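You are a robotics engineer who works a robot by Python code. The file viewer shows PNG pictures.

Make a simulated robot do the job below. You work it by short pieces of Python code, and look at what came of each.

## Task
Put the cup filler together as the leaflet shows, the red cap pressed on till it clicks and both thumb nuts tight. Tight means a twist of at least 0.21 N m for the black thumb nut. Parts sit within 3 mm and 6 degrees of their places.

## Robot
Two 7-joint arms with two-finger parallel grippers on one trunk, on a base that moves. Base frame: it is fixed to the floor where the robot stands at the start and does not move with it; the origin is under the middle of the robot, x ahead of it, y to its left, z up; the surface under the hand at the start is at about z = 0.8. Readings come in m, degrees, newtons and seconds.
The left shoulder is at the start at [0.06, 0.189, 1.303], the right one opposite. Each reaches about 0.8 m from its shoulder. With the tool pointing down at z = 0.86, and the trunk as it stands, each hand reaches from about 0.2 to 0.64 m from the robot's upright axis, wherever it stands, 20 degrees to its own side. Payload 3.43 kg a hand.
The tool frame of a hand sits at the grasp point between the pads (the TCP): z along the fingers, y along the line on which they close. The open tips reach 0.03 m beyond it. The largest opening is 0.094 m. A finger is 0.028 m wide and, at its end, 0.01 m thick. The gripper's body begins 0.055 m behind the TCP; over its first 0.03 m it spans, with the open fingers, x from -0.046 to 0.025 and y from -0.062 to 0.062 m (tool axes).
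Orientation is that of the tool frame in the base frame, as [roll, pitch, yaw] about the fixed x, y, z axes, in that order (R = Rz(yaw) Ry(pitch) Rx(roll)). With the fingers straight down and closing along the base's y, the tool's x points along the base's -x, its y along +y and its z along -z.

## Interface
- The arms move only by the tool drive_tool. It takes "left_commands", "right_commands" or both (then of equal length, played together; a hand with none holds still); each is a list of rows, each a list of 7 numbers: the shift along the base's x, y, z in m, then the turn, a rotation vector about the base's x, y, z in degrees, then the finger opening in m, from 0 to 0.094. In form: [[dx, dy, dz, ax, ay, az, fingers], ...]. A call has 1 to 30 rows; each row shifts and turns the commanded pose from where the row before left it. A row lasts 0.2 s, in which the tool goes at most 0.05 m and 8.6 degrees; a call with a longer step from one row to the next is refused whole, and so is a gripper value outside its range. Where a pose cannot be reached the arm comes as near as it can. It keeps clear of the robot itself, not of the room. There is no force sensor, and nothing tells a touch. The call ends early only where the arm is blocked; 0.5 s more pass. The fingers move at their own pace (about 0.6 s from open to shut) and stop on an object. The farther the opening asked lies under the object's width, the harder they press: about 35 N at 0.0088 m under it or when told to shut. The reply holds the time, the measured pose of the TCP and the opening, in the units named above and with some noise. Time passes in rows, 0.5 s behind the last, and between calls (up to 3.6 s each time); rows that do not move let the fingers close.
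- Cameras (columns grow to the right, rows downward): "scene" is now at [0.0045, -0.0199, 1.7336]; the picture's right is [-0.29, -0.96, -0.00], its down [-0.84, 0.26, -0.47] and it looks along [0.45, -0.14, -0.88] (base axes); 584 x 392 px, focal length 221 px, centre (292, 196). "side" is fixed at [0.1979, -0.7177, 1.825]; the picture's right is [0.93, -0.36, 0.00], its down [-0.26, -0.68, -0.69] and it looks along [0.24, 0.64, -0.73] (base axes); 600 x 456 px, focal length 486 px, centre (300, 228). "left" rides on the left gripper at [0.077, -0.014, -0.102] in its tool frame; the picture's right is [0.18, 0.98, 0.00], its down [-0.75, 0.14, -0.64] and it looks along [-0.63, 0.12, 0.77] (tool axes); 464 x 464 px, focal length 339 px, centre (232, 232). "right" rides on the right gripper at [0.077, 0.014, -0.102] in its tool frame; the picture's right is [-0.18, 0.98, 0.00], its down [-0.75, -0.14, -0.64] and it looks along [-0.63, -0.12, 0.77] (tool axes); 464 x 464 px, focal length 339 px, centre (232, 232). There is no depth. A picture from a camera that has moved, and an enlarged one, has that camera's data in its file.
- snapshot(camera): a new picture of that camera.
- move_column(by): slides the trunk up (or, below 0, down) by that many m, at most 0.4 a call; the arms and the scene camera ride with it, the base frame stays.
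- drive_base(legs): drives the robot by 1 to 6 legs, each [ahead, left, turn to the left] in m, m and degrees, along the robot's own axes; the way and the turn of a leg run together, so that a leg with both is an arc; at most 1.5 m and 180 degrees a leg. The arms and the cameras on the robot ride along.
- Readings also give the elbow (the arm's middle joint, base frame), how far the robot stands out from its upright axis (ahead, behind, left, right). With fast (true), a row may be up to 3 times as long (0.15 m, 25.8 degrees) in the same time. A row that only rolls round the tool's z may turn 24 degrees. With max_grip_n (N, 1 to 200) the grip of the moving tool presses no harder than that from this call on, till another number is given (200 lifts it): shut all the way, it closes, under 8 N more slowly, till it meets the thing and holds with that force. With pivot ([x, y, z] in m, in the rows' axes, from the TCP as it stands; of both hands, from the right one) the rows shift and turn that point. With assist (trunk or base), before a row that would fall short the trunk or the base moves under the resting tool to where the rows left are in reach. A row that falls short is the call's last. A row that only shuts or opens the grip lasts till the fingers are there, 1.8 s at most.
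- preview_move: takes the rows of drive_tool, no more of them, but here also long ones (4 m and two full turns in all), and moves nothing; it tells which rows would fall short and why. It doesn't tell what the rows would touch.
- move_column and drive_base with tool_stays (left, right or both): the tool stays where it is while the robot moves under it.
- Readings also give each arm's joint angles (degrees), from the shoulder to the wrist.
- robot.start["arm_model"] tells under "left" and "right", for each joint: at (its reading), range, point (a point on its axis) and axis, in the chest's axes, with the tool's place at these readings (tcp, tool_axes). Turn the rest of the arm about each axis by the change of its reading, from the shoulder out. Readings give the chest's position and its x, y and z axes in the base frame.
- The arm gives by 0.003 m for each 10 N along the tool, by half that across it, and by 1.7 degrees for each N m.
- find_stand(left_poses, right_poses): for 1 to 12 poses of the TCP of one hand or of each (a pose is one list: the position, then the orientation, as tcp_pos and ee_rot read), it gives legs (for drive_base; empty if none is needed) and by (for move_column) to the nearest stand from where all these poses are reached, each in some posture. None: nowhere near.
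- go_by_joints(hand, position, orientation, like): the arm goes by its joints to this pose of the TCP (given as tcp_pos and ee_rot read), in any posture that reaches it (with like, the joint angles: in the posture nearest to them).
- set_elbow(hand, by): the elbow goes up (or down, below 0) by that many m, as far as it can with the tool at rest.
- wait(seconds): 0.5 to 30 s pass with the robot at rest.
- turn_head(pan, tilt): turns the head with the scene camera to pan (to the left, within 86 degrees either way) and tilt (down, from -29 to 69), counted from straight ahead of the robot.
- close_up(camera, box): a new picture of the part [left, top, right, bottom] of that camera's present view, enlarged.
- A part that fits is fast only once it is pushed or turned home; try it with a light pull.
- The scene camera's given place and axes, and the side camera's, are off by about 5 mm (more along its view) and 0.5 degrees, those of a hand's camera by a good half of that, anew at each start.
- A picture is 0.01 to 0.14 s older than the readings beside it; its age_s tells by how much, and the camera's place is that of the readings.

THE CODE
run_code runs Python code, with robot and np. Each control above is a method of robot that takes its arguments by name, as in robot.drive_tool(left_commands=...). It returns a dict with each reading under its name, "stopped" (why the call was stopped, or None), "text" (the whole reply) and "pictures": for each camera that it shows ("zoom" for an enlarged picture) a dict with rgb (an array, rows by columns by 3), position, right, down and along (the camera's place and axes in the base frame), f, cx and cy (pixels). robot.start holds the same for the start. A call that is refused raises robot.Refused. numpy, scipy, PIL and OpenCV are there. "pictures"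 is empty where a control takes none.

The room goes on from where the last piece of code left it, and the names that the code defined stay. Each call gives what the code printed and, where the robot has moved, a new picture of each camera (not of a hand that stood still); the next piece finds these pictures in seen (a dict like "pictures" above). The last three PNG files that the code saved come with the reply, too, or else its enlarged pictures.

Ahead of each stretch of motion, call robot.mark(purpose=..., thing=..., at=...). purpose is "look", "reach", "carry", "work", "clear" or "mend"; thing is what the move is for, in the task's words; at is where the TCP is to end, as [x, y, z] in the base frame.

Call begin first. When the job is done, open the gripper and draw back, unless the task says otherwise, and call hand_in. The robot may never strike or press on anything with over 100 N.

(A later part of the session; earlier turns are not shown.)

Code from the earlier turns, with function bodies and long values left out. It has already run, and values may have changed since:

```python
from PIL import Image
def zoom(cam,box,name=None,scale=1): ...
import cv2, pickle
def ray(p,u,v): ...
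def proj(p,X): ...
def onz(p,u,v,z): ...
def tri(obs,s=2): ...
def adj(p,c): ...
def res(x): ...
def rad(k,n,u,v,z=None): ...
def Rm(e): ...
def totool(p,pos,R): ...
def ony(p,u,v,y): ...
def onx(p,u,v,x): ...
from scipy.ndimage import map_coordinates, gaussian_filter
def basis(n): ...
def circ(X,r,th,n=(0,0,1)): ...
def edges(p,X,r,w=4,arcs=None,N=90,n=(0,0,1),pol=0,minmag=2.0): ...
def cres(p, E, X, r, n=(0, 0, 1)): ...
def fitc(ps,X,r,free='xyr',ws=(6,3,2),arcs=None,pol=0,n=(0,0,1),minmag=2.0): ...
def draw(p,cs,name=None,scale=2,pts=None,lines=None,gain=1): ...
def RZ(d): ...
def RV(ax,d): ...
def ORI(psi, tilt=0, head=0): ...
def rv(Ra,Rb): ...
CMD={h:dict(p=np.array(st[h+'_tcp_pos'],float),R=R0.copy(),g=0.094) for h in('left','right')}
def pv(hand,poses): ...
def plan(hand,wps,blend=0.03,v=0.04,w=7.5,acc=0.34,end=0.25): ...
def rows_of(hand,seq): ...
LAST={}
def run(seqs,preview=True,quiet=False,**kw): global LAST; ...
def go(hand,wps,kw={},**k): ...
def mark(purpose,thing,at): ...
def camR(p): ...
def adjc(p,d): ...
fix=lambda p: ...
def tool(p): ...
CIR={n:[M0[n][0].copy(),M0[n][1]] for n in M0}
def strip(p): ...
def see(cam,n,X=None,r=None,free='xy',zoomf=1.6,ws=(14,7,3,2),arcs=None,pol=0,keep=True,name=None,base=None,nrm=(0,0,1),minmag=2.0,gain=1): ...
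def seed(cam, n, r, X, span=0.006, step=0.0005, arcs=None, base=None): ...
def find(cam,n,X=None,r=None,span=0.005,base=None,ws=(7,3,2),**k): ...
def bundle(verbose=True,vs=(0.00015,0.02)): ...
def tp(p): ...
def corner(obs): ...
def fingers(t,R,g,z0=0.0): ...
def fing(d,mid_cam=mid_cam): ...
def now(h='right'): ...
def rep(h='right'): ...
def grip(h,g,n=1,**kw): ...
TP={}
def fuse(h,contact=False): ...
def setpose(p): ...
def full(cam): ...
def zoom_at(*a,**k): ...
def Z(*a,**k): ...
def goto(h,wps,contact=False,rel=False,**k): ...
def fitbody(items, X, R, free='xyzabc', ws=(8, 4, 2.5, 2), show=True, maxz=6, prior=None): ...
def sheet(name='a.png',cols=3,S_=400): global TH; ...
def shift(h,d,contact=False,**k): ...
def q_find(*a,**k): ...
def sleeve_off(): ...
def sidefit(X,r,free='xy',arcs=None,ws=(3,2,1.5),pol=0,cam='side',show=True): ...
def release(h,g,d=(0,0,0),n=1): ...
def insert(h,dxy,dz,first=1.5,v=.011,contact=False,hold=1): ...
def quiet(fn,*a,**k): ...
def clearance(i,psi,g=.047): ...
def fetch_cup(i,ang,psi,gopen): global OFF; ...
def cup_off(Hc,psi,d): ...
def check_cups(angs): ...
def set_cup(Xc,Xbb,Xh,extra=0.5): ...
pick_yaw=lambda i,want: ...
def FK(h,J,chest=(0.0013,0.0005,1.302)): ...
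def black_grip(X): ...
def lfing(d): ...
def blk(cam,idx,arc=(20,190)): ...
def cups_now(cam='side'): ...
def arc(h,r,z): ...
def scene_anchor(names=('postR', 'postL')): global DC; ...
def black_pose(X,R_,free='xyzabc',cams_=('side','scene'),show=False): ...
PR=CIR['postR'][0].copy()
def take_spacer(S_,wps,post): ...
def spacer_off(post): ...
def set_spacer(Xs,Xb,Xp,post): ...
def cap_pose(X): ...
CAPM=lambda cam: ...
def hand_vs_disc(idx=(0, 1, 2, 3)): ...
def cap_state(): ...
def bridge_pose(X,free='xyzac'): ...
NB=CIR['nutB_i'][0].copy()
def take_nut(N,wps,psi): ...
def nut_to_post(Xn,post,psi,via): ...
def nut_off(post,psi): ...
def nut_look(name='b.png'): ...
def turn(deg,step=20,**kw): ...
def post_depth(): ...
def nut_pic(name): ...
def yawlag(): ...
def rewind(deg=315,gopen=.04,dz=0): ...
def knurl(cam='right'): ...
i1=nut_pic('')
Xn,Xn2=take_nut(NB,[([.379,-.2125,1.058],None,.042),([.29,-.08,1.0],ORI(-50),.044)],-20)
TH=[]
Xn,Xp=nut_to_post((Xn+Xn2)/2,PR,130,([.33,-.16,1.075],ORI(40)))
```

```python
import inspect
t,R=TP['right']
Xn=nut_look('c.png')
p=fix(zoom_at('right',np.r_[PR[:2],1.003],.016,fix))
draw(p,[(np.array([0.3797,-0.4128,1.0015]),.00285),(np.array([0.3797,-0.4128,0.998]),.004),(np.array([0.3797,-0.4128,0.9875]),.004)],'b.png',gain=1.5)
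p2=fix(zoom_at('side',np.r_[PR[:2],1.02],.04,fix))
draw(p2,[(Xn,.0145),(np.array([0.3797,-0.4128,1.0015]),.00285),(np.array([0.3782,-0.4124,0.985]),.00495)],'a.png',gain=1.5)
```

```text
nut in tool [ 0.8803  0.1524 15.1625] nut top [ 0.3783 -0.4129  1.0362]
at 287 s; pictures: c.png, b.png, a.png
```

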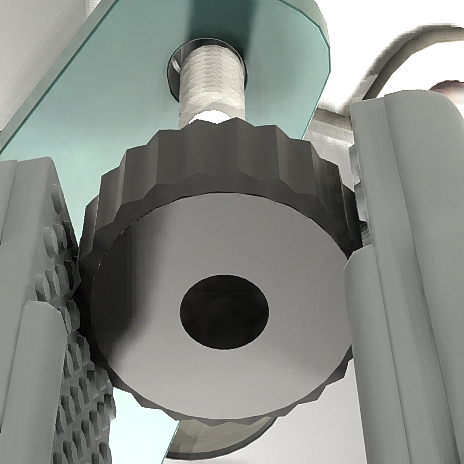

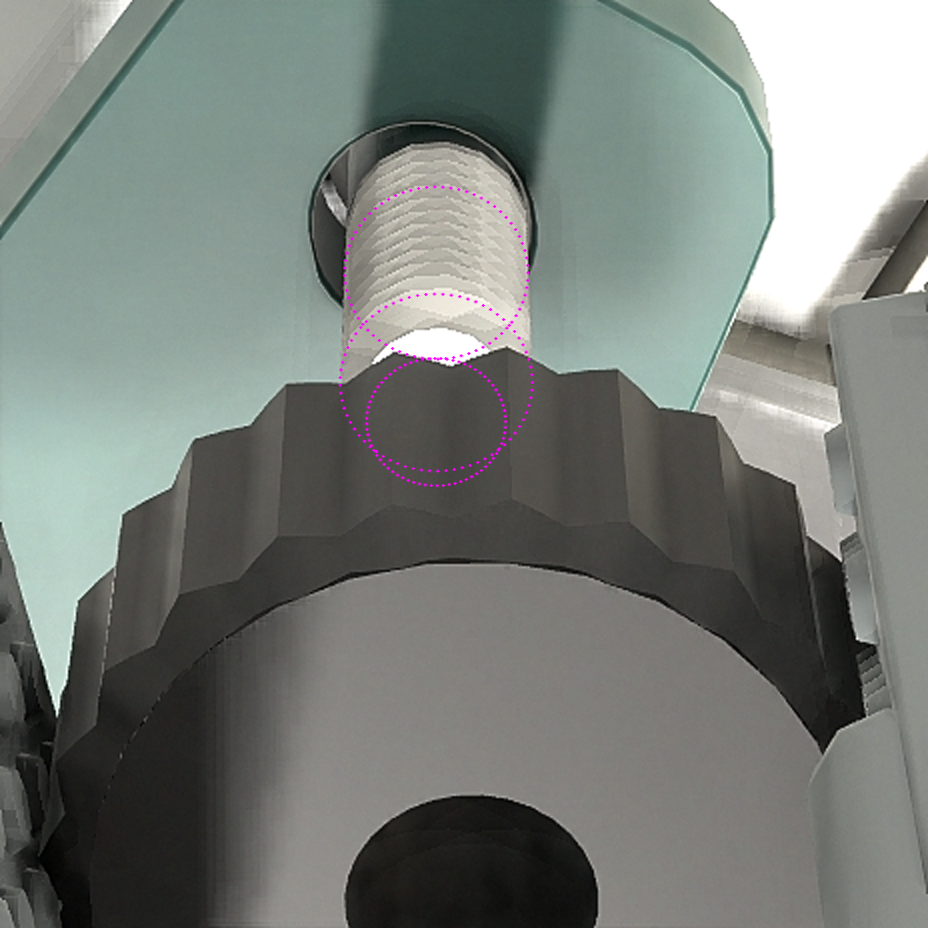

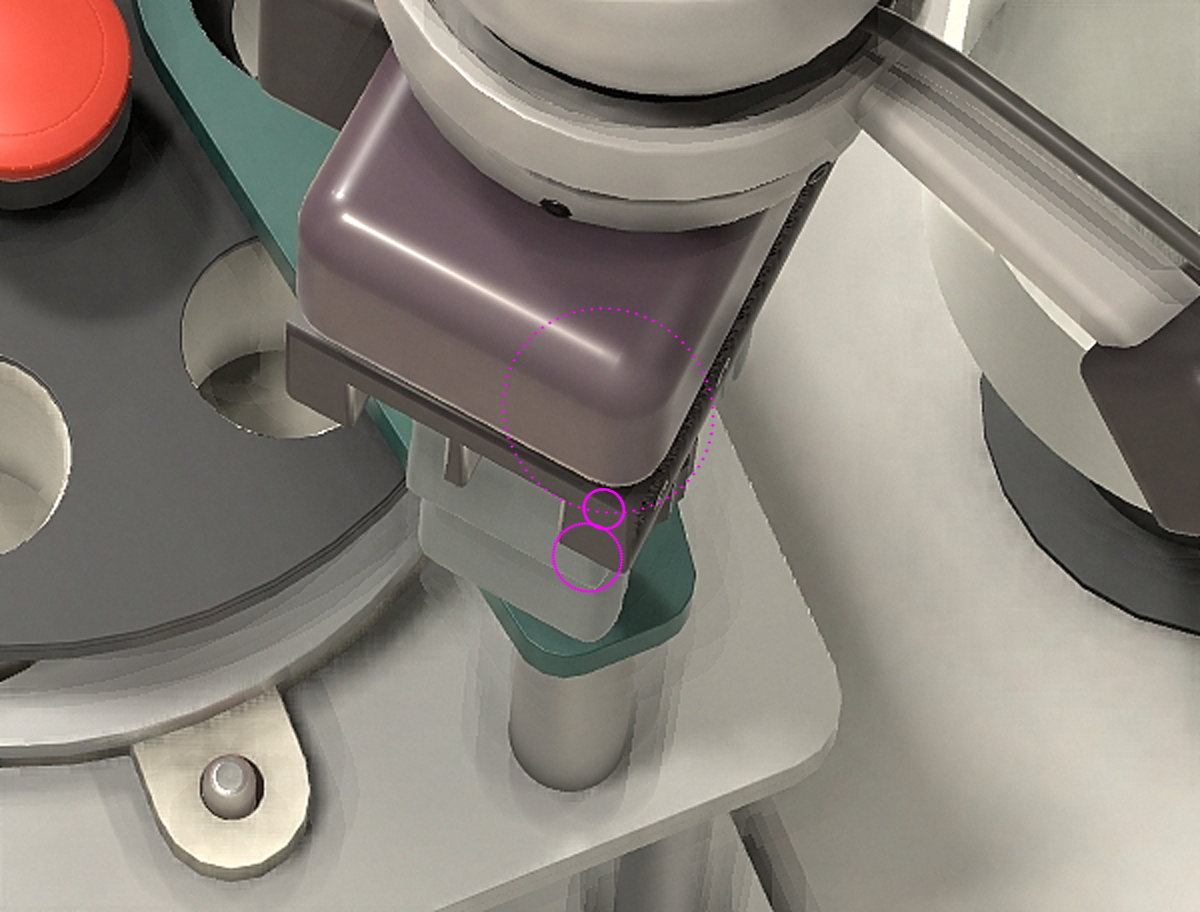

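```python
p=full('right');Image.fromarray(p['rgb']).resize((928,928)).save('c.png')
Xh,rh=q_find('right','t',np.r_[PR[:2],.985],.00495,free='xy',span=.004,keep=False,arcs=[(310-100,310+100)],gain=1.5)
print(Xh,rh)
Xh2,rh2=q_find('right','t',Xh,.00495,free='xyz',span=.001,keep=False,arcs=[(310-110,310+110)],gain=1.5)
print(Xh2,rh2)
sheet()
```

```text
t right [ 0.3801 -0.4126  0.985 ] d 9.9 off [-0.07 -0.22  0.  ] (23, 0.39) 38
[ 0.3801 -0.4126  0.985 ] 0.00495
t right [ 0.3801 -0.4124  0.9843] d 9.9 off [ 0.12  0.04 -0.66] (20, 0.89) 46
[ 0.3801 -0.4124  0.9843] 0.00495
at 287 s; pictures: c.png, a.png
```

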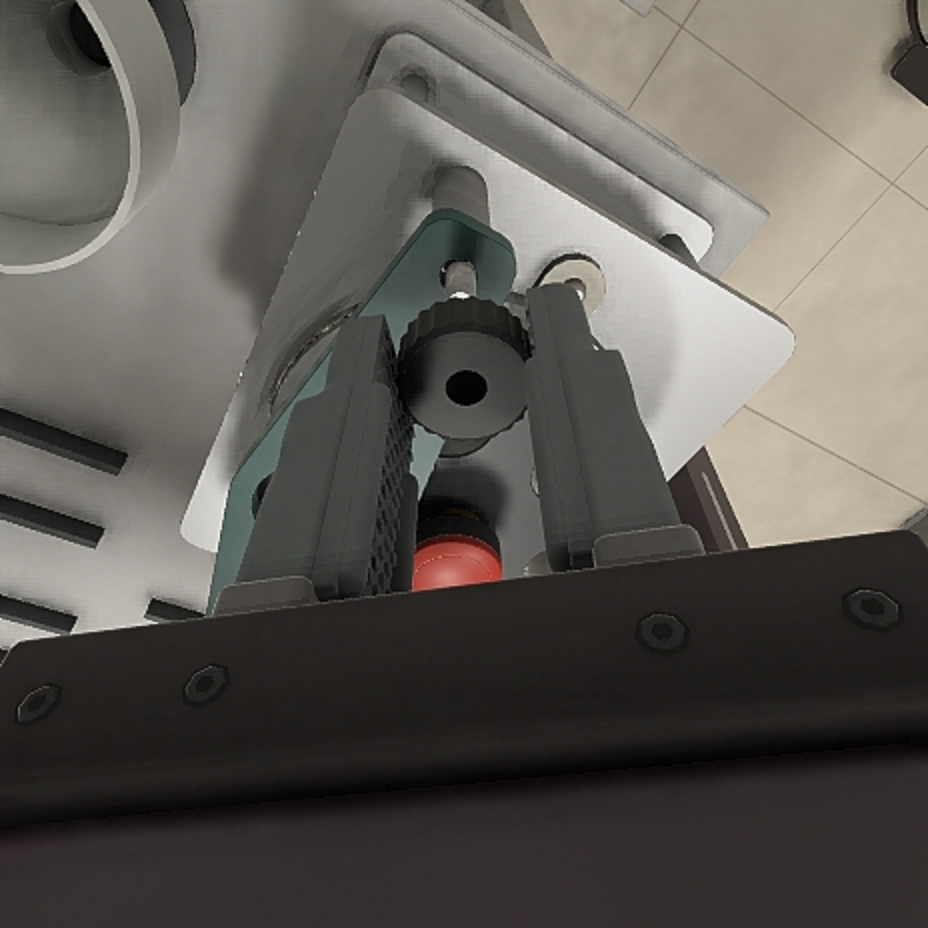

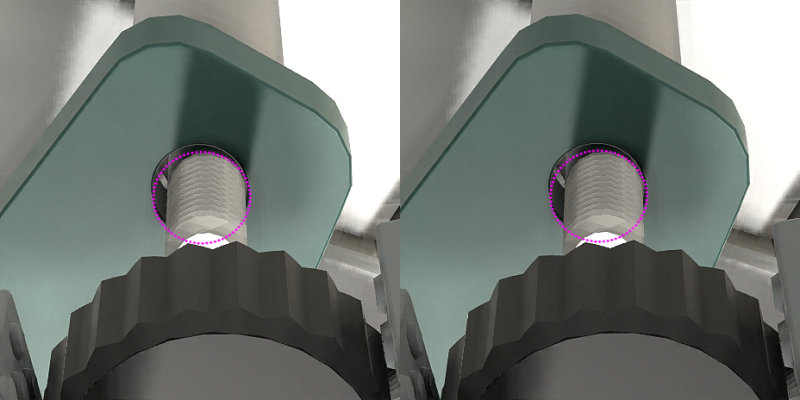

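```python
from scipy.optimize import least_squares
p=fix(zoom_at('right',np.r_[PR[:2],1.003],.016,fix))
def ptfit(p,uv,z,r=None):
    W=np.array([onz(p,u,z) for u in uv]).reshape(len(uv),-1)[:,:2]
    if r is None:
        s=least_squares(lambda a:np.linalg.norm(W-a[:2],axis=1)-a[2],np.r_[W.mean(0),.005]);return s.x,s.fun*1000
    s=least_squares(lambda a:np.linalg.norm(W-a[:2],axis=1)-r,np.array([.3795,-.4128]));return s.x,s.fun*1000
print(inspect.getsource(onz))
hole=np.array([(420,122),(309,225),(538,235),(345,145),(505,150),(322,280),(380,127),(465,128),(319,180),(528,185)])/2
print(ptfit(p,hole,.985),ptfit(p,hole,.985,.00495))
top=np.array([(436,328),(373,361),(490,351),(400,337),(466,334)])/2
for z in (1.0,1.001,1.002): print(z,ptfit(p,top,z),ptfit(p,top,z,.00285))
Image.fromarray(p['rgb'][50:200,140:290]).resize((900,900),Image.BICUBIC).save('b.png')
```

```text
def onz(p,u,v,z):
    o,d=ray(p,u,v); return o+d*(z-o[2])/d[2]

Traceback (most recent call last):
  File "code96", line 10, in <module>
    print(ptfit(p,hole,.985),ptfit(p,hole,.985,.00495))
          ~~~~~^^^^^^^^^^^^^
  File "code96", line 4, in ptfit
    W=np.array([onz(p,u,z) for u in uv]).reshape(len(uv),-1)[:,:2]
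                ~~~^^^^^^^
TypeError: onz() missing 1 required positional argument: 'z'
at 287 s; pictures: 1386_zoom.png
```

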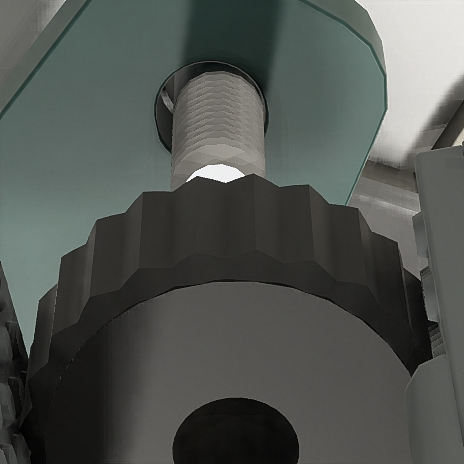

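```python
def ptfit(p,uv,z,r=None):
    W=np.array([onz(p,u[0],u[1],z) for u in uv])[:,:2]
    if r is None:
        s=least_squares(lambda a:np.linalg.norm(W-a[:2],axis=1)-a[2],np.r_[W.mean(0),.005]);return s.x*1000,np.round(s.fun*1000,2)
    s=least_squares(lambda a:np.linalg.norm(W-a[:2],axis=1)-r,np.array([.3795,-.4128]));return s.x*1000,np.round(s.fun*1000,2)
print(ptfit(p,hole,.985),ptfit(p,hole,.985,.00495))
top=np.array([(436,328),(373,361),(490,351),(400,337),(466,334)])/2
for z in (1.0,1.001,1.002): print(z,ptfit(p,top,z),ptfit(p,top,z,.00285))
Image.fromarray(p['rgb'][50:200,140:290]).resize((900,900),Image.BICUBIC).save('b.png')
print(p['position'],TP['right'][0])
```

```text
(array([ 380.6514, -413.295 ,    5.0594]), array([-0.11, -0.05,  0.01,  0.1 ,  0.07, -0.01,  0.01, -0.03,  0.02, -0.01])) (array([ 380.7274, -413.3864]), array([-0.12,  0.03,  0.14,  0.11,  0.12,  0.14,  0.  , -0.03,  0.06,  0.07]))
1.0 (array([ 379.9458, -413.2042,    2.9805]), array([ 0.  ,  0.01, -0.01, -0.01,  0.01])) (array([ 380.0352, -413.3348]), array([-0.02,  0.05,  0.03, -0.03,  0.  ]))
1.001 (array([ 380.1859, -413.6401,    2.9611]), array([ 0.  ,  0.01, -0.01, -0.01,  0.01])) (array([ 380.2621, -413.7512]), array([-0.02,  0.04,  0.03, -0.02,  0.01]))
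1.002 (array([ 380.4261, -414.0759,    2.9417]), array([ 0.  ,  0.01, -0.01, -0.01,  0.01])) (array([ 380.489 , -414.1677]), array([-0.02,  0.03,  0.02, -0.02,  0.01]))
[ 0.4169 -0.4803  1.154 ] [ 0.3779 -0.4122  1.0514]
at 287 s; pictures: b.png
```

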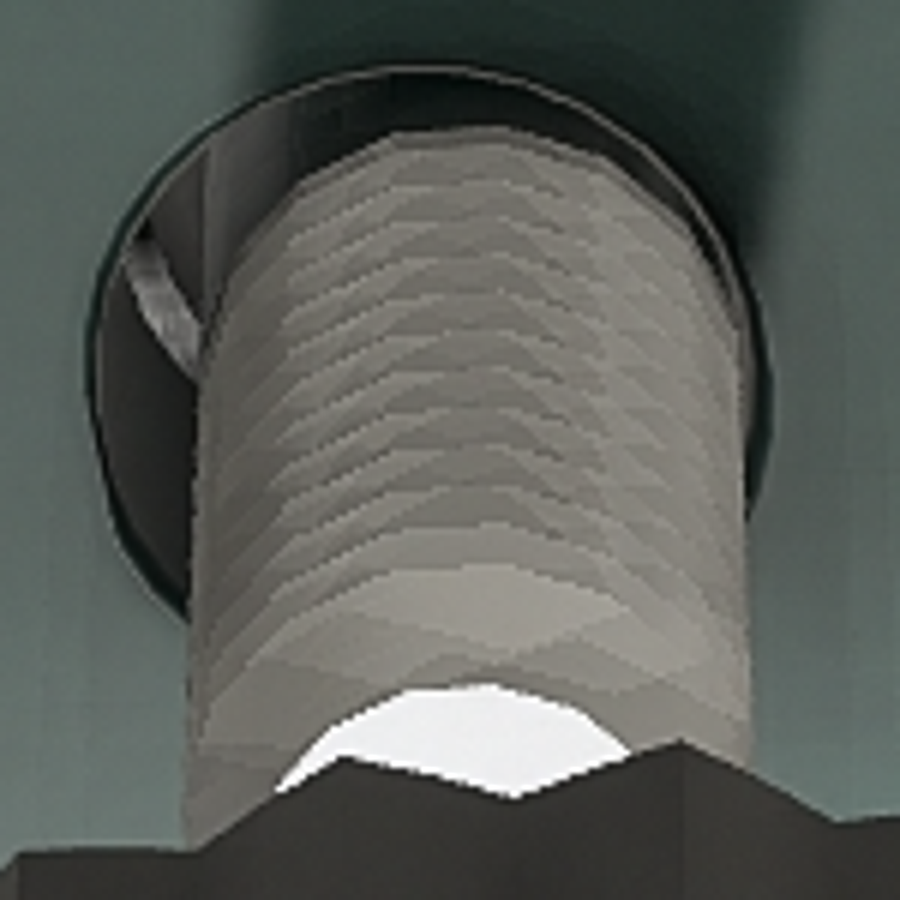

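```python
p3=fix(zoom_at('scene',np.r_[PR[:2],1.02],.04,fix))
draw(p3,[(np.array([0.3782,-0.4124,1.001]),.00285),(np.array([0.3782,-0.4124,1.036]),.0145),(np.array([0.3782,-0.4124,1.024]),.0145)],'a.png',gain=1.5)
print(LAST['right_tcp_pos'],LAST['right_ee_rot'])
```

```text
[0.3779, -0.4122, 1.0506] [-179.9, 0.2, -50.1]
at 287 s; pictures: a.png
```

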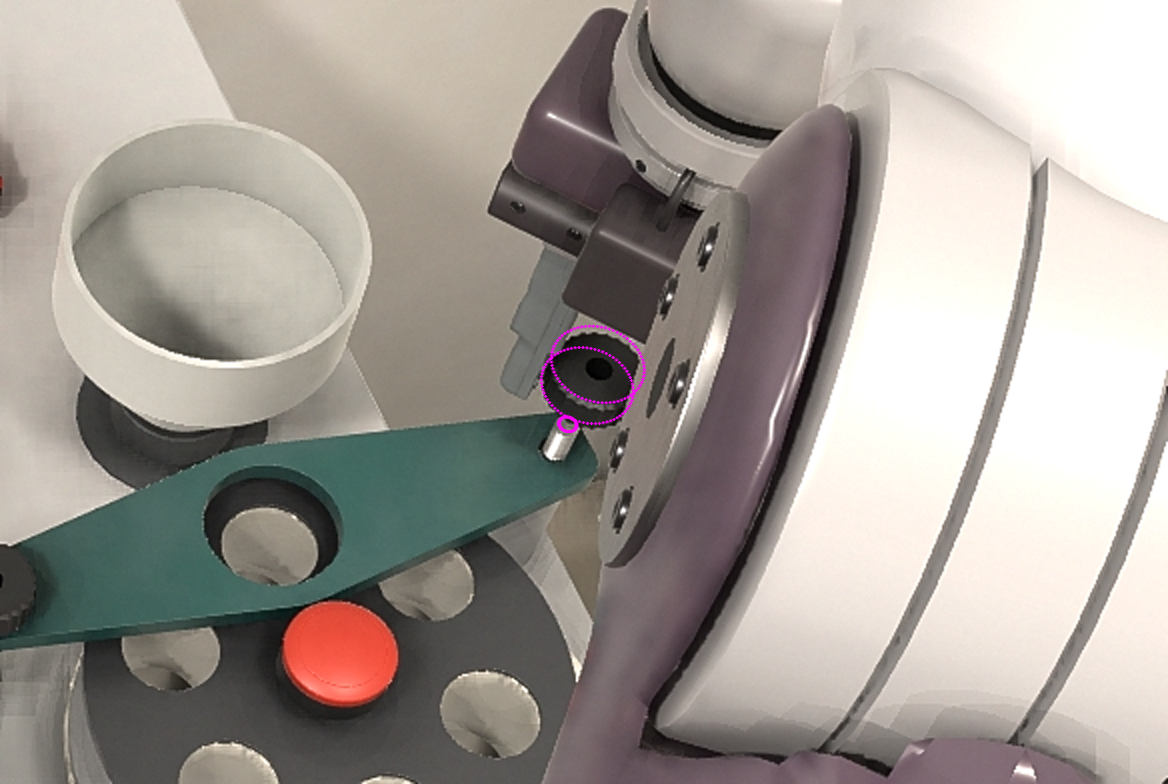

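```python
mark('carry','right thumb nut onto its post',[0.3782,-0.4124,1.020])
insert('right',[1.8,-0.5],32.0,first=3,v=.02,contact=True)
Xn=post_depth();nut_look('b.png')
print(CMD['right']['p'],LAST['right_tcp_pos'])
```

```text
right t 288.8 cmd [ 0.3816 -0.4139  1.0203] read-cmd mm [-2.3  1.  -1.3] rot [ 0.01  0.14 -0.2 ] open 0.0286 J [35.1, 40.1, 20.8, 97.5, 0.0, 21.9, -164.9]
right meas-cmd [-2.36  1.46 -0.66] (pic [-2.4  1.9 -0. ] ) rot [ 0.11  0.16 -0.24] est [ 0.3792 -0.4125  1.0196]
nut in tool [ 0.8883  0.178  15.0716] nut top [ 0.3796 -0.4132  1.0046] post top below nut top 3.53 (30, 0.26)
nut in tool [ 0.9049  0.1813 15.0443] nut top [ 0.3796 -0.4132  1.0046]
[ 0.3816 -0.4139  1.0203] [0.3793, -0.4129, 1.019]
at 289 s; pictures: scene, right, side, b.png
```

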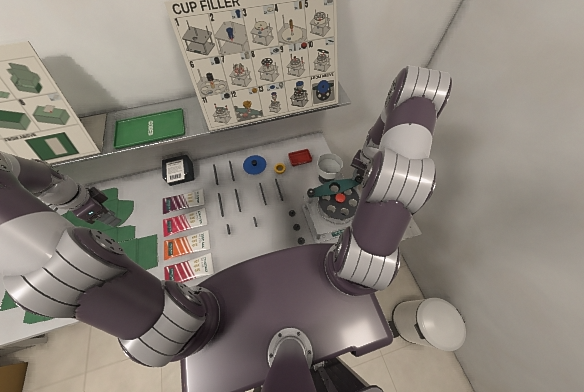

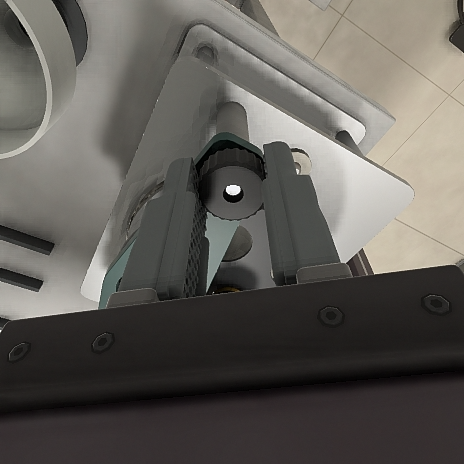

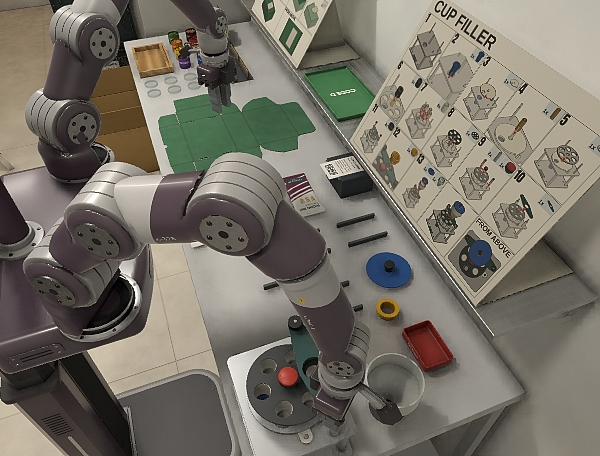

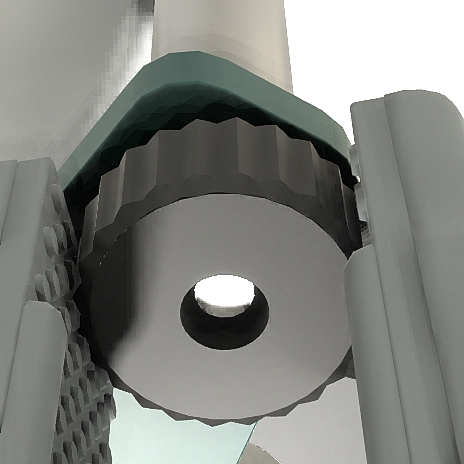

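```python
def turnp(deg,piv,dz=0,step=22.5,**kw):
    c=CMD['right'];n=int(np.ceil(abs(deg)/step));w=np.ones(n+1);w[0]=w[-1]=.5;a=np.cumsum(w)/w.sum()*deg
    pv_=np.r_[piv,0]/1000;ax=c['p']+c['R']@pv_
    run({'right':[(ax-RZ(-x)@c['R']@pv_+[0,0,dz/1000*min(1,3*x/deg)],RZ(-x)@c['R'],c['g']) for x in a]},**kw);return fuse('right',True)
mark('work','screw the right thumb nut down',[0.3782,-0.4124,1.018])
turnp(315,[.6,.15],dz=-1.5,max_grip_n=20)
Xn=post_depth();nut_look('b.png');print('lag',yawlag())
```

```text
right t 292.1 cmd [ 0.3813 -0.4143  1.0188] read-cmd mm [-3.5  2.   0.2] rot [ 0.2  -0.02  0.3 ] open 0.0287 J [35.3, 38.6, 24.0, 95.5, 0.5, 21.9, 148.9]
right meas-cmd [-4.46  1.53  0.05] (pic [-5.4  1.1 -0.1] ) rot [0.16 0.01 0.33] est [ 0.3768 -0.4127  1.0188]
nut in tool [ 0.955   0.145  14.9709] nut top [ 0.3778 -0.4129  1.0039] post top below nut top 2.45 (29, 0.31)
nut in tool [ 0.9747  0.1458 14.944 ] nut top [ 0.3778 -0.4129  1.0039]
lag 0.333412150018568
at 292 s; pictures: scene, right, side, b.png
```

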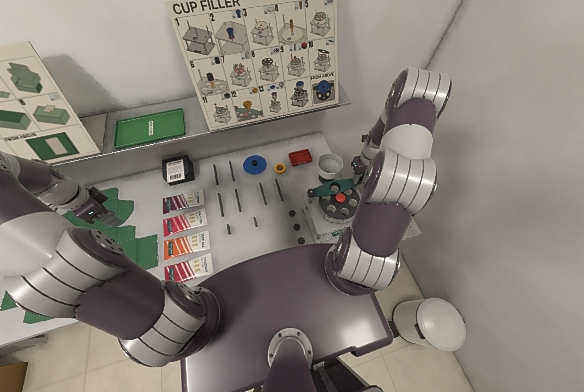

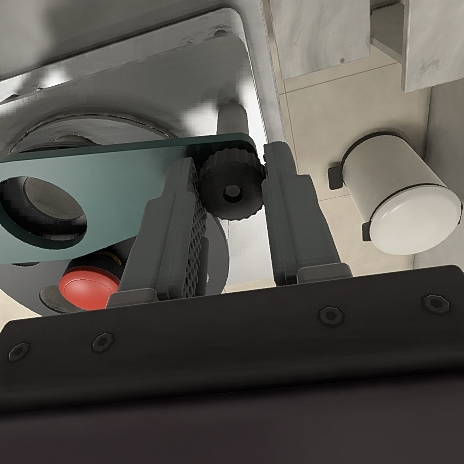

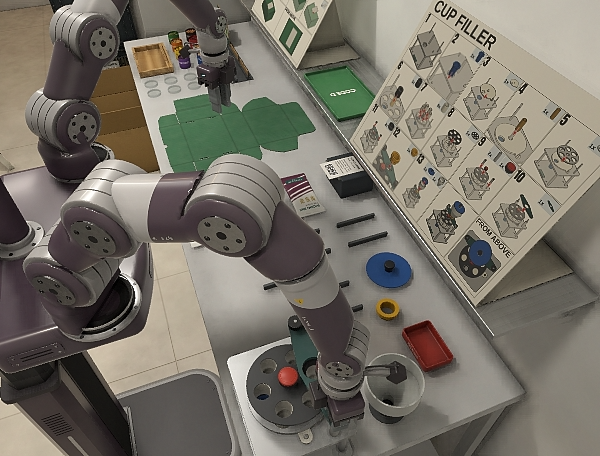

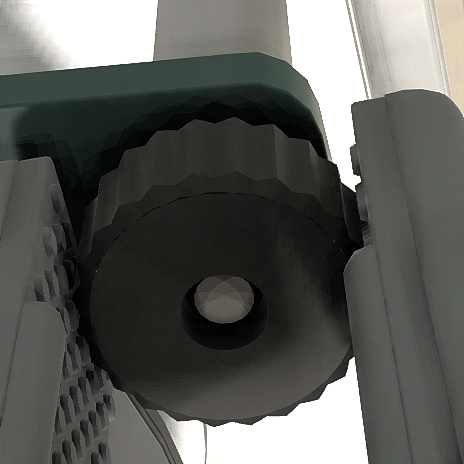

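```python
CMD['right']['p_']=CMD['right']['p'].copy()
def rewind_to(p,deg=315,gopen=.04):
    c=CMD['right'];n=int(np.ceil(deg/23));w=np.ones(n+1);w[0]=w[-1]=.5;a=np.cumsum(w)/w.sum()*deg;p=np.array(p)
    run({'right':[(c['p'].copy(),c['R'],gopen)]+[(p,RZ(x)@c['R'],gopen) for x in a]},quiet=True)
    run({'right':[(p,CMD['right']['R'],0.0)]},preview=False,quiet=True);return quiet(fuse,'right',True)
CMD['right'].pop('p_')
rewind_to([0.3805,-0.4140,1.0195])
print(LAST['right_tcp_pos'],CMD['right']['p']);post_depth()
turn(315,step=22.5,max_grip_n=20);post_depth();print('lag',yawlag())
for i in range(2):
    rewind(315,.04,0);turn(315,step=22.5,max_grip_n=20);post_depth();print('lag',yawlag())
nut_look('b.png')
```

```text
[0.3787, -0.4133, 1.0197] [ 0.3805 -0.414   1.0195]
nut in tool [ 0.6142  0.1899 15.046 ] nut top [ 0.3791 -0.4136  1.0046] post top below nut top 2.45 (28, 0.38)
right t 300.4 cmd [ 0.3805 -0.414   1.0195] read-cmd mm [-1.9  2.2 -0.8] rot [-0.31 -0.07 -0.1 ] open 0.0288 J [35.2, 37.5, 27.4, 93.5, -0.2, 21.3, 150.1]
right meas-cmd [-2.66  1.68 -1.25] (pic [-3.4  1.2 -1.7] ) rot [-0.28  0.   -0.13] est [ 0.3778 -0.4123  1.0183]
nut in tool [ 0.5559  0.1845 15.125 ] nut top [ 0.3784 -0.4126  1.0031] post top below nut top 1.37 (28, 0.3)
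lag -0.13208738223709704
right t 309.7 cmd [ 0.3805 -0.414   1.0195] read-cmd mm [-2.4  0.9  0.1] rot [ 0.1  -0.01  0.1 ] open 0.0287 J [35.3, 37.3, 27.6, 93.3, 0.3, 21.7, 149.3]
right meas-cmd [-1.96  1.27 -0.89] (pic [-1.5  1.6 -1.9] ) rot [ 0.07 -0.01  0.02] est [ 0.3785 -0.4127  1.0186]
nut in tool [ 0.3289  0.152  16.1952] nut top [ 0.3789 -0.4129  1.0024] post top below nut top 0.24 (29, 0.34)
lag 0.022441428784576948
right t 319.2 cmd [ 0.3805 -0.414   1.0195] read-cmd mm [-2.4 -0.2 -1.4] rot [-0.2   0.02 -0.2 ] open 0.0287 J [35.2, 37.3, 27.8, 93.2, -0.3, 21.4, 150.2]
right meas-cmd [-2.63  0.9  -1.83] (pic [-2.9  2.  -2.3] ) rot [-0.15  0.03 -0.21] est [ 0.3779 -0.4131  1.0177]
nut in tool [-4.7433  0.2965 25.6407] nut top [ 0.3731 -0.413   0.992 ] post top below nut top -1.88 (0, 9)
lag -0.20928408601504797
nut in tool [ 1.3182  0.191  16.6115] nut top [ 0.3792 -0.4135  1.0011]
at 319 s; pictures: scene, side, b.png
```

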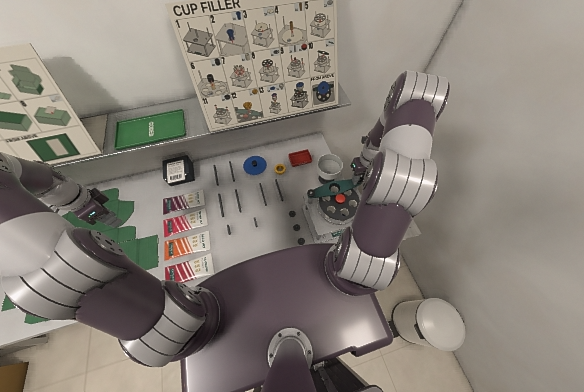

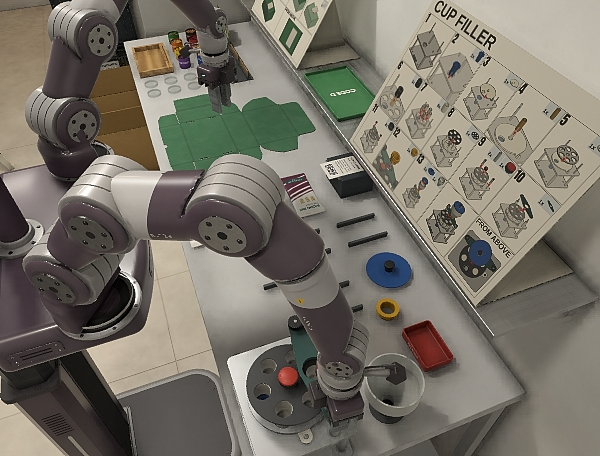

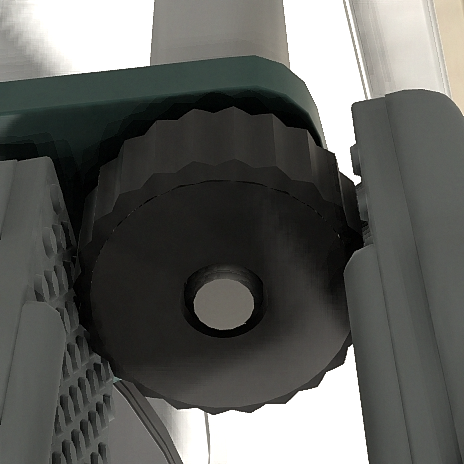

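```python
rewind(270,.04,0)
turn(200,step=20,max_grip_n=20);print('lag',yawlag(),LAST['right_ee_rot'])
nut_look('b.png')
try: post_depth()
except Exception as e: print(e)
```

```text
right t 327.0 cmd [ 0.3805 -0.414   1.0195] read-cmd mm [-1.4  2.  -1.3] rot [-0.09  0.04  0.3 ] open 0.029 J [35.2, 37.9, 26.8, 93.7, -0.2, 21.5, 79.7]
right meas-cmd [-1.17  1.88 -1.54] (pic [-0.9  1.8 -1.8] ) rot [-0.18  0.09  0.27] est [ 0.3793 -0.4121  1.018 ]
lag 0.2749029869648653 [-180.0, 0.1, 65.3]
nut in tool [-3.4698 -0.7584 24.2459] nut top [ 0.3772 -0.415   0.9937]
nut in tool [ 0.4137  0.1939 17.6526] nut top [ 0.3797 -0.4119  1.0003] post top below nut top -1.51 (31, 0.27)
at 327 s; pictures: scene, right, side, b.png
```

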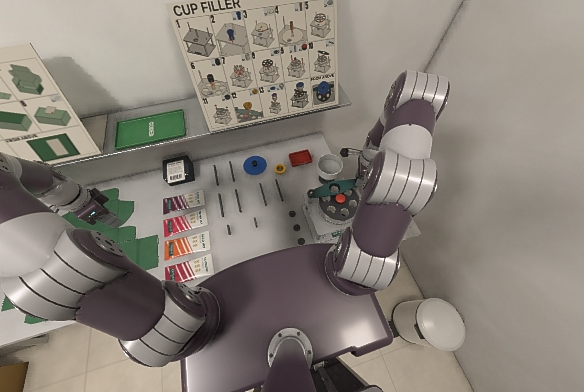

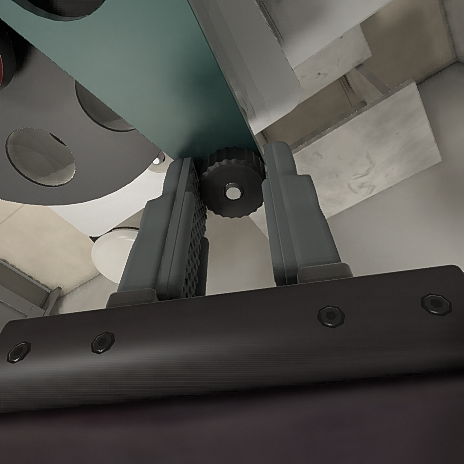

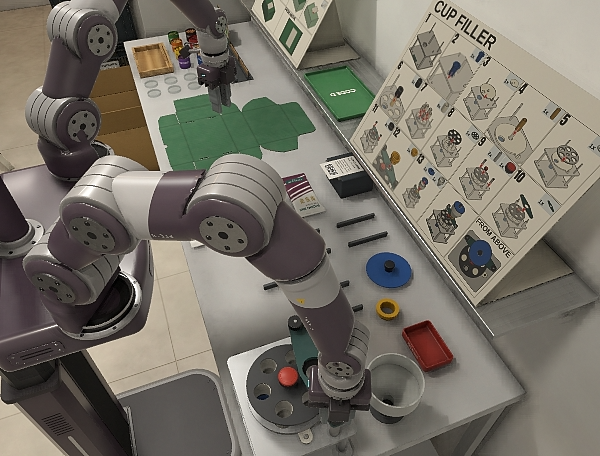

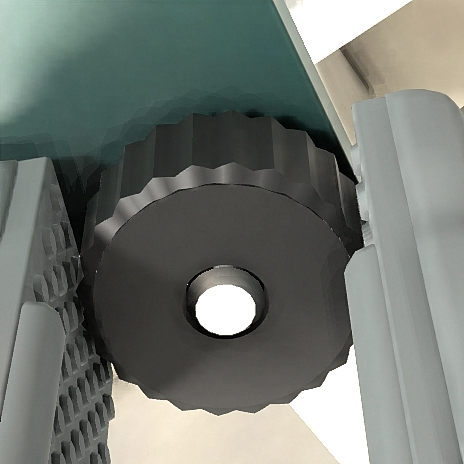

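```python
a0=nut_pic('')
mark('work','tighten the right thumb nut',[0.3782,-0.4124,1.018])
grip('right',0.0,n=2,max_grip_n=45,quiet=True)
turn(20,step=7);print('lag',yawlag(),LAST['right_ee_rot'])
a1=nut_pic('');Image.fromarray(np.hstack([a0,a1])).save('b.png')
post_depth()
```

```text
right t 328.6 cmd [ 0.3805 -0.414   1.0195] read-cmd mm [-1.3  1.  -0.4] rot [-0.14 -0.    0.5 ] open 0.0285 J [35.2, 37.7, 27.0, 93.7, -0.1, 21.4, 99.4]
right meas-cmd [-1.82  0.46 -0.98] (pic [-2.3 -0.1 -1.6] ) rot [-0.18  0.03  0.44] est [ 0.3787 -0.4135  1.0185]
lag 0.4358318268729354 [179.9, 0.1, 45.5]
nut in tool [ 0.6217  0.1347 17.9617] nut top [ 0.3792 -0.4132  1.0006] post top below nut top -1.54 (32, 0.26)
at 329 s; pictures: scene, right, side, b.png
```

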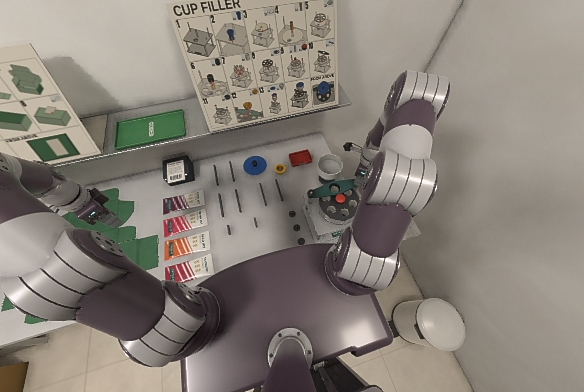

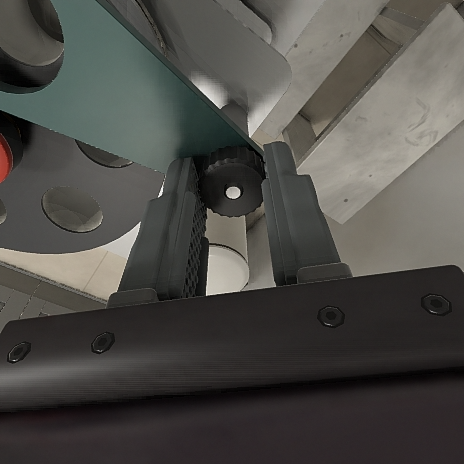

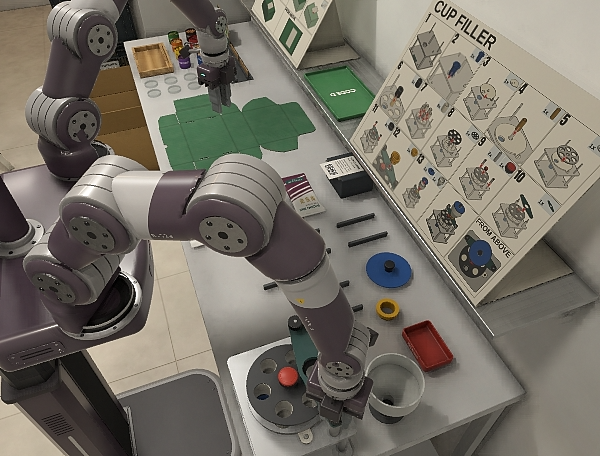

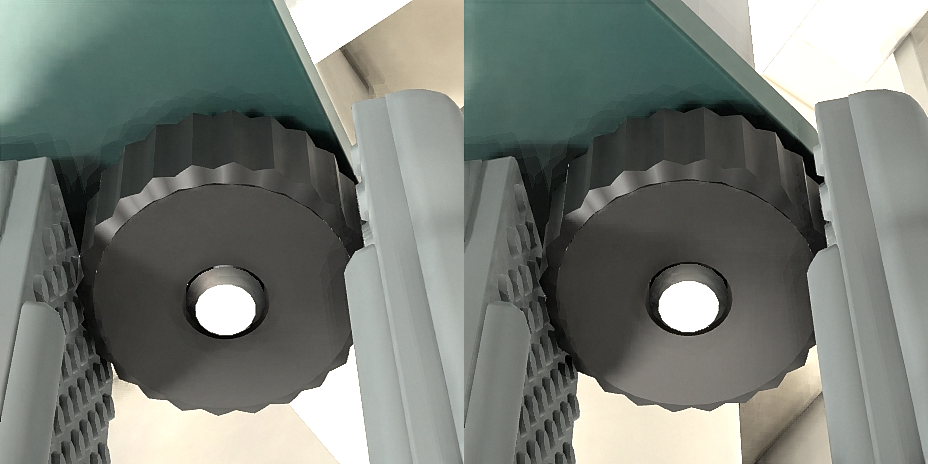

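```python
turn(12,step=6);print('lag',yawlag(),LAST['right_ee_rot'])
a2=nut_pic('');Image.fromarray(np.hstack([a1,a2])).save('b.png')
ls=[]
for i in range(6):
    p=dict(robot.snapshot(camera='right')['pictures']['right']);p['cam']='right';t1,R1=tool(p);ls.append(rv(CMD['right']['R'],R1)[2])
print(np.round(ls,2))
post_depth()
```

```text
right t 329.4 cmd [ 0.3805 -0.414   1.0195] read-cmd mm [-1.2  1.3 -0.4] rot [-0.25 -0.17  1.  ] open 0.028 J [35.1, 37.5, 27.2, 93.8, -0.5, 21.3, 111.3]
right meas-cmd [-1.94  1.28 -0.68] (pic [-2.7  1.3 -1. ] ) rot [-0.26 -0.04  0.97] est [ 0.3786 -0.4127  1.0188]
lag 0.968230014115366 [179.7, 0.0, 34.0]
[0.94 0.94 0.94 0.94 0.94 0.94]
nut in tool [-4.1602 -0.7304 25.7743] nut top [ 0.3747 -0.4146  0.9931] post top below nut top -2.29 (21, 0.36)
at 329 s; pictures: scene, right, side, b.png
```

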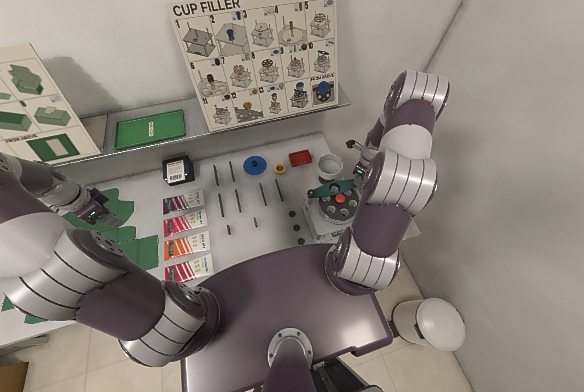

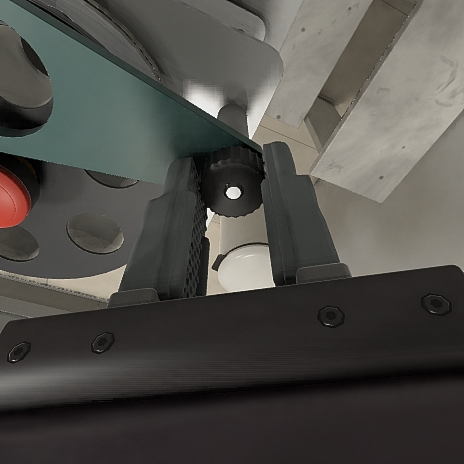

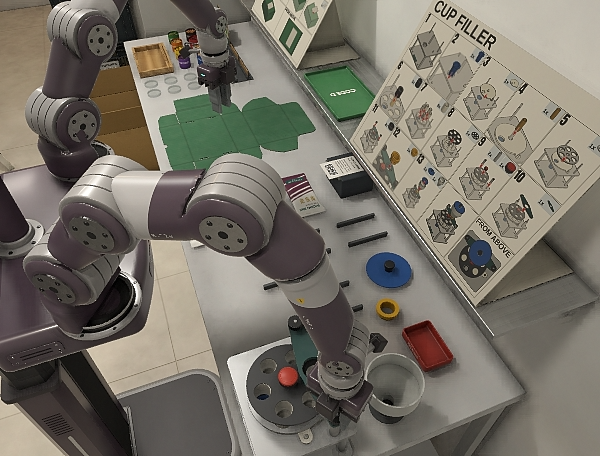

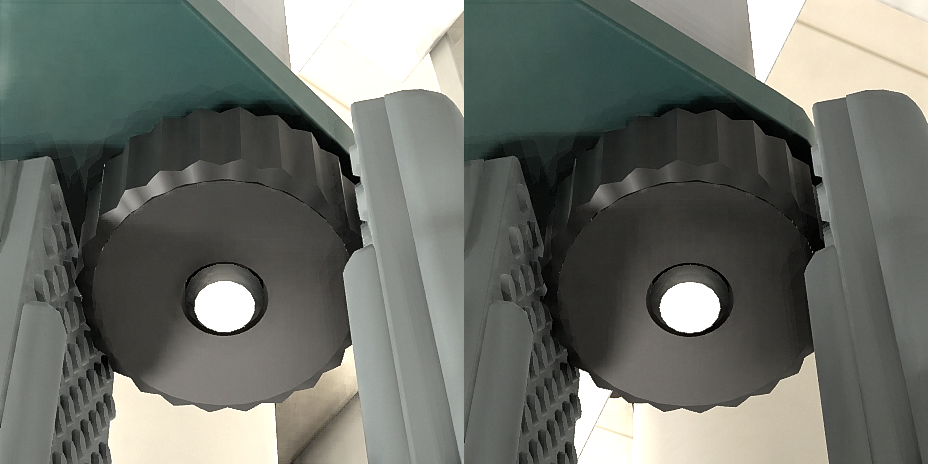

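```python
def cu(cam,box,scale=1):
    p=robot.close_up(camera=cam,box=box)['pictures']['zoom'];im=p['rgb']
    return cv2.resize(im,None,fx=scale,fy=scale,interpolation=cv2.INTER_CUBIC)
Image.fromarray(cu('scene',[195,70,345,135],2)).save('a.png')
Image.fromarray(cu('side',[350,240,470,340],2)).save('b.png')
Image.fromarray(cu('scene',[235,135,355,205],2)).save('c.png')
```

```text
at 329 s; pictures: a.png, b.png, c.png
```

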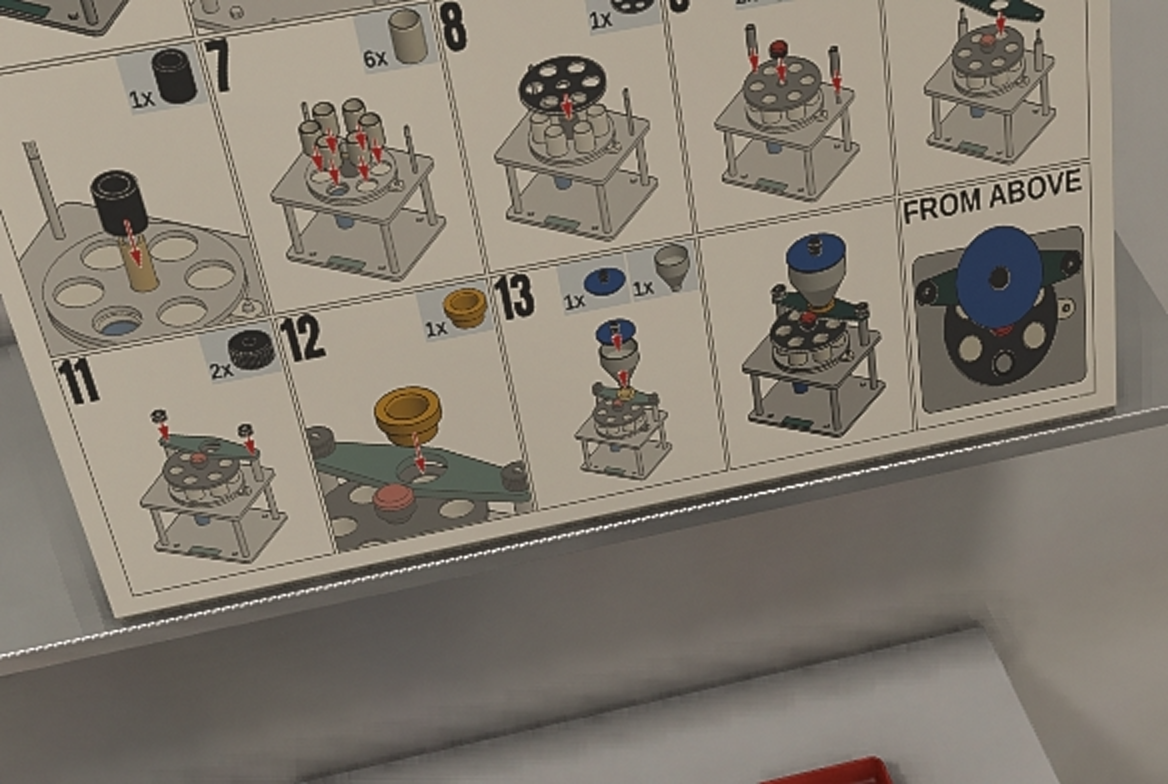

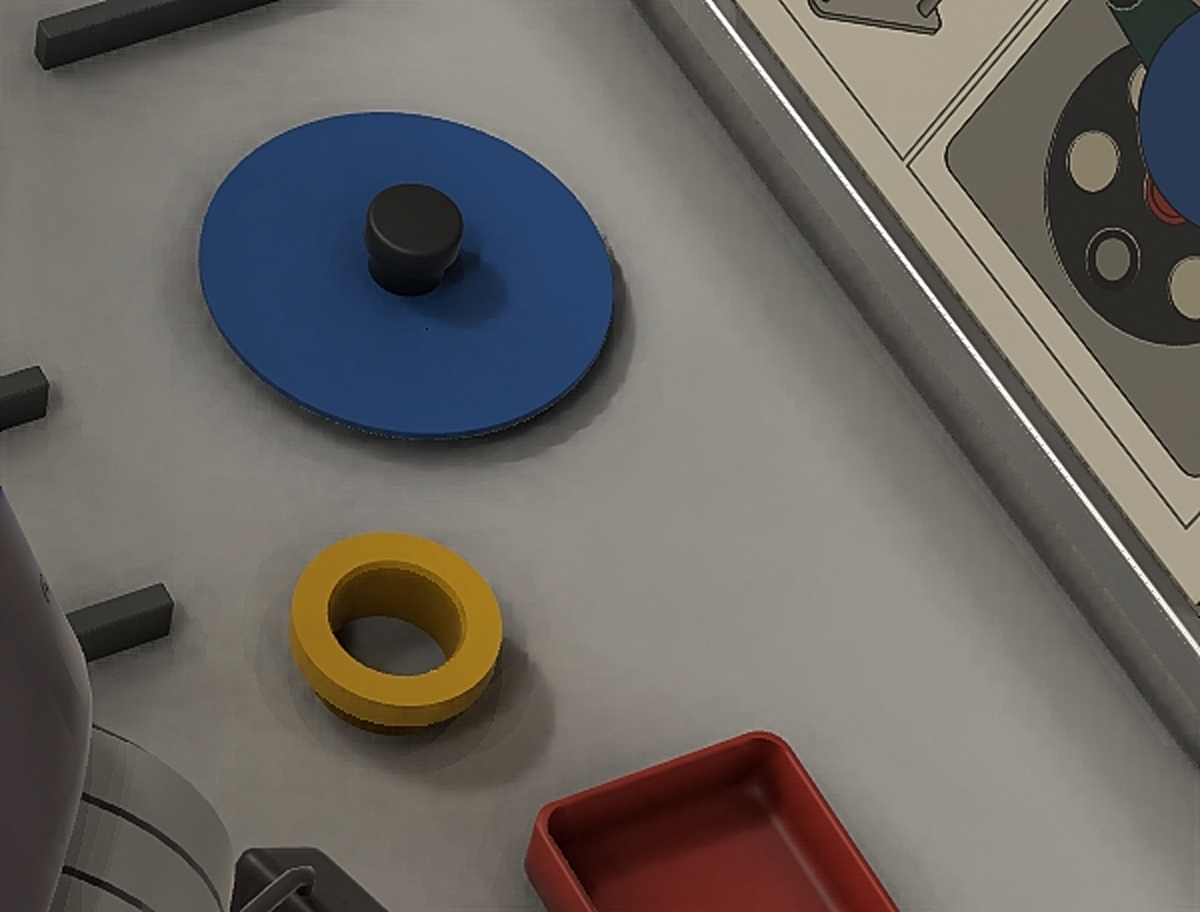

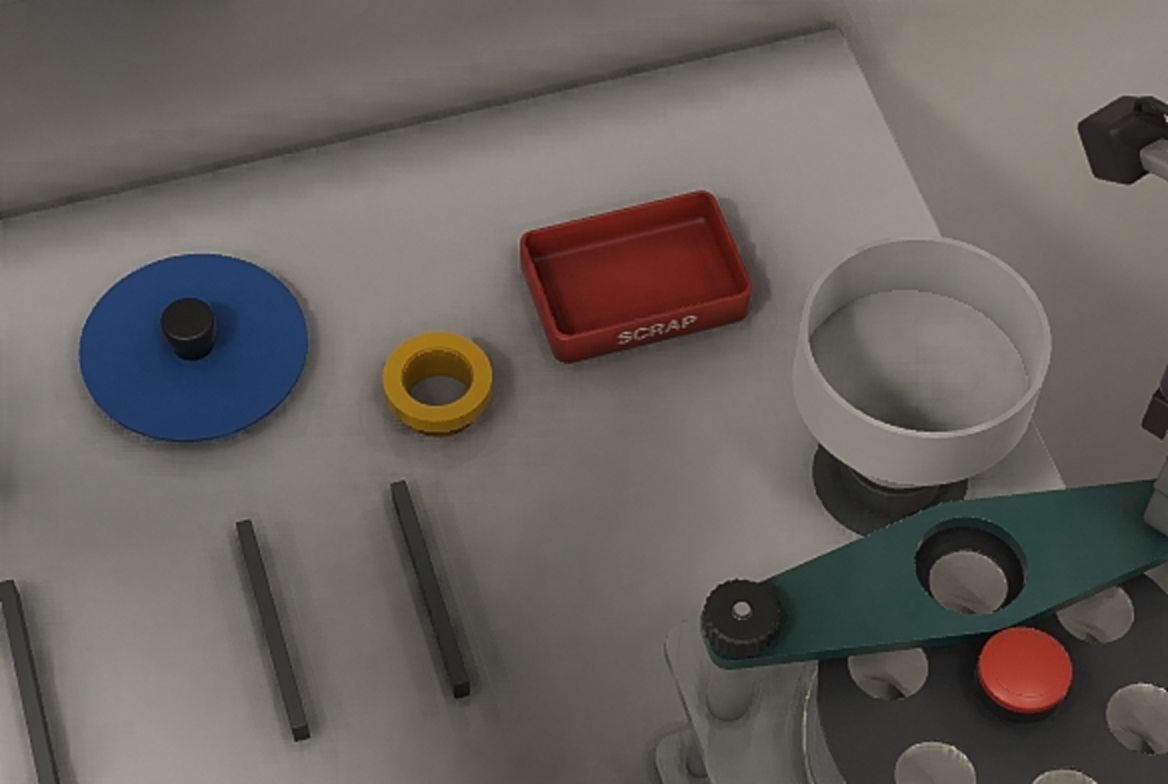

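```python
print(CIR['collar'])
def two(X,r,free='xyzr',arcs=None,ws=(5,3,2),pol=0,cams=('side','scene'),m=1.5):
    ps=[fix(zoom_at(c,np.array(X),r*m,fix)) for c in cams]
    Xf,rf,Es,q=fitc(ps,np.array(X),r,free,ws=ws,arcs=arcs,pol=pol)
    for p in ps:
        u,v=proj(p,Xf)[0];mm=int(max(40,rf*p['f']/np.linalg.norm(Xf-p['position'])*1.4));im=draw(p,[(Xf,rf)],None,3,gain=1.3)
        TH.append(im[max(0,int(v-mm)*3):int(v+mm)*3,max(0,int(u-mm)*3):int(u+mm)*3])
    print(Xf,round(rf*2000,2),q);return Xf,rf
TH.clear()
Xc,rc=two([0.641,-0.151,0.826],.0278)
Xl,rl=two([0.707,-0.037,0.813],.061)
Xho,rho=two([0.531,-0.362,0.922],.0582)
sheet()
```

```text
[array([ 0.6413, -0.153 ,  0.826 ]), np.float64(0.027914951807553795)]
[ 0.6413 -0.1532  0.8259] 55.81 (179, 0.09)
[ 0.7079 -0.0376  0.8118] 119.83 (150, 0.16)
[ 0.5311 -0.3629  0.9229] 115.83 (131, 0.11)
at 329 s; pictures: a.png
```

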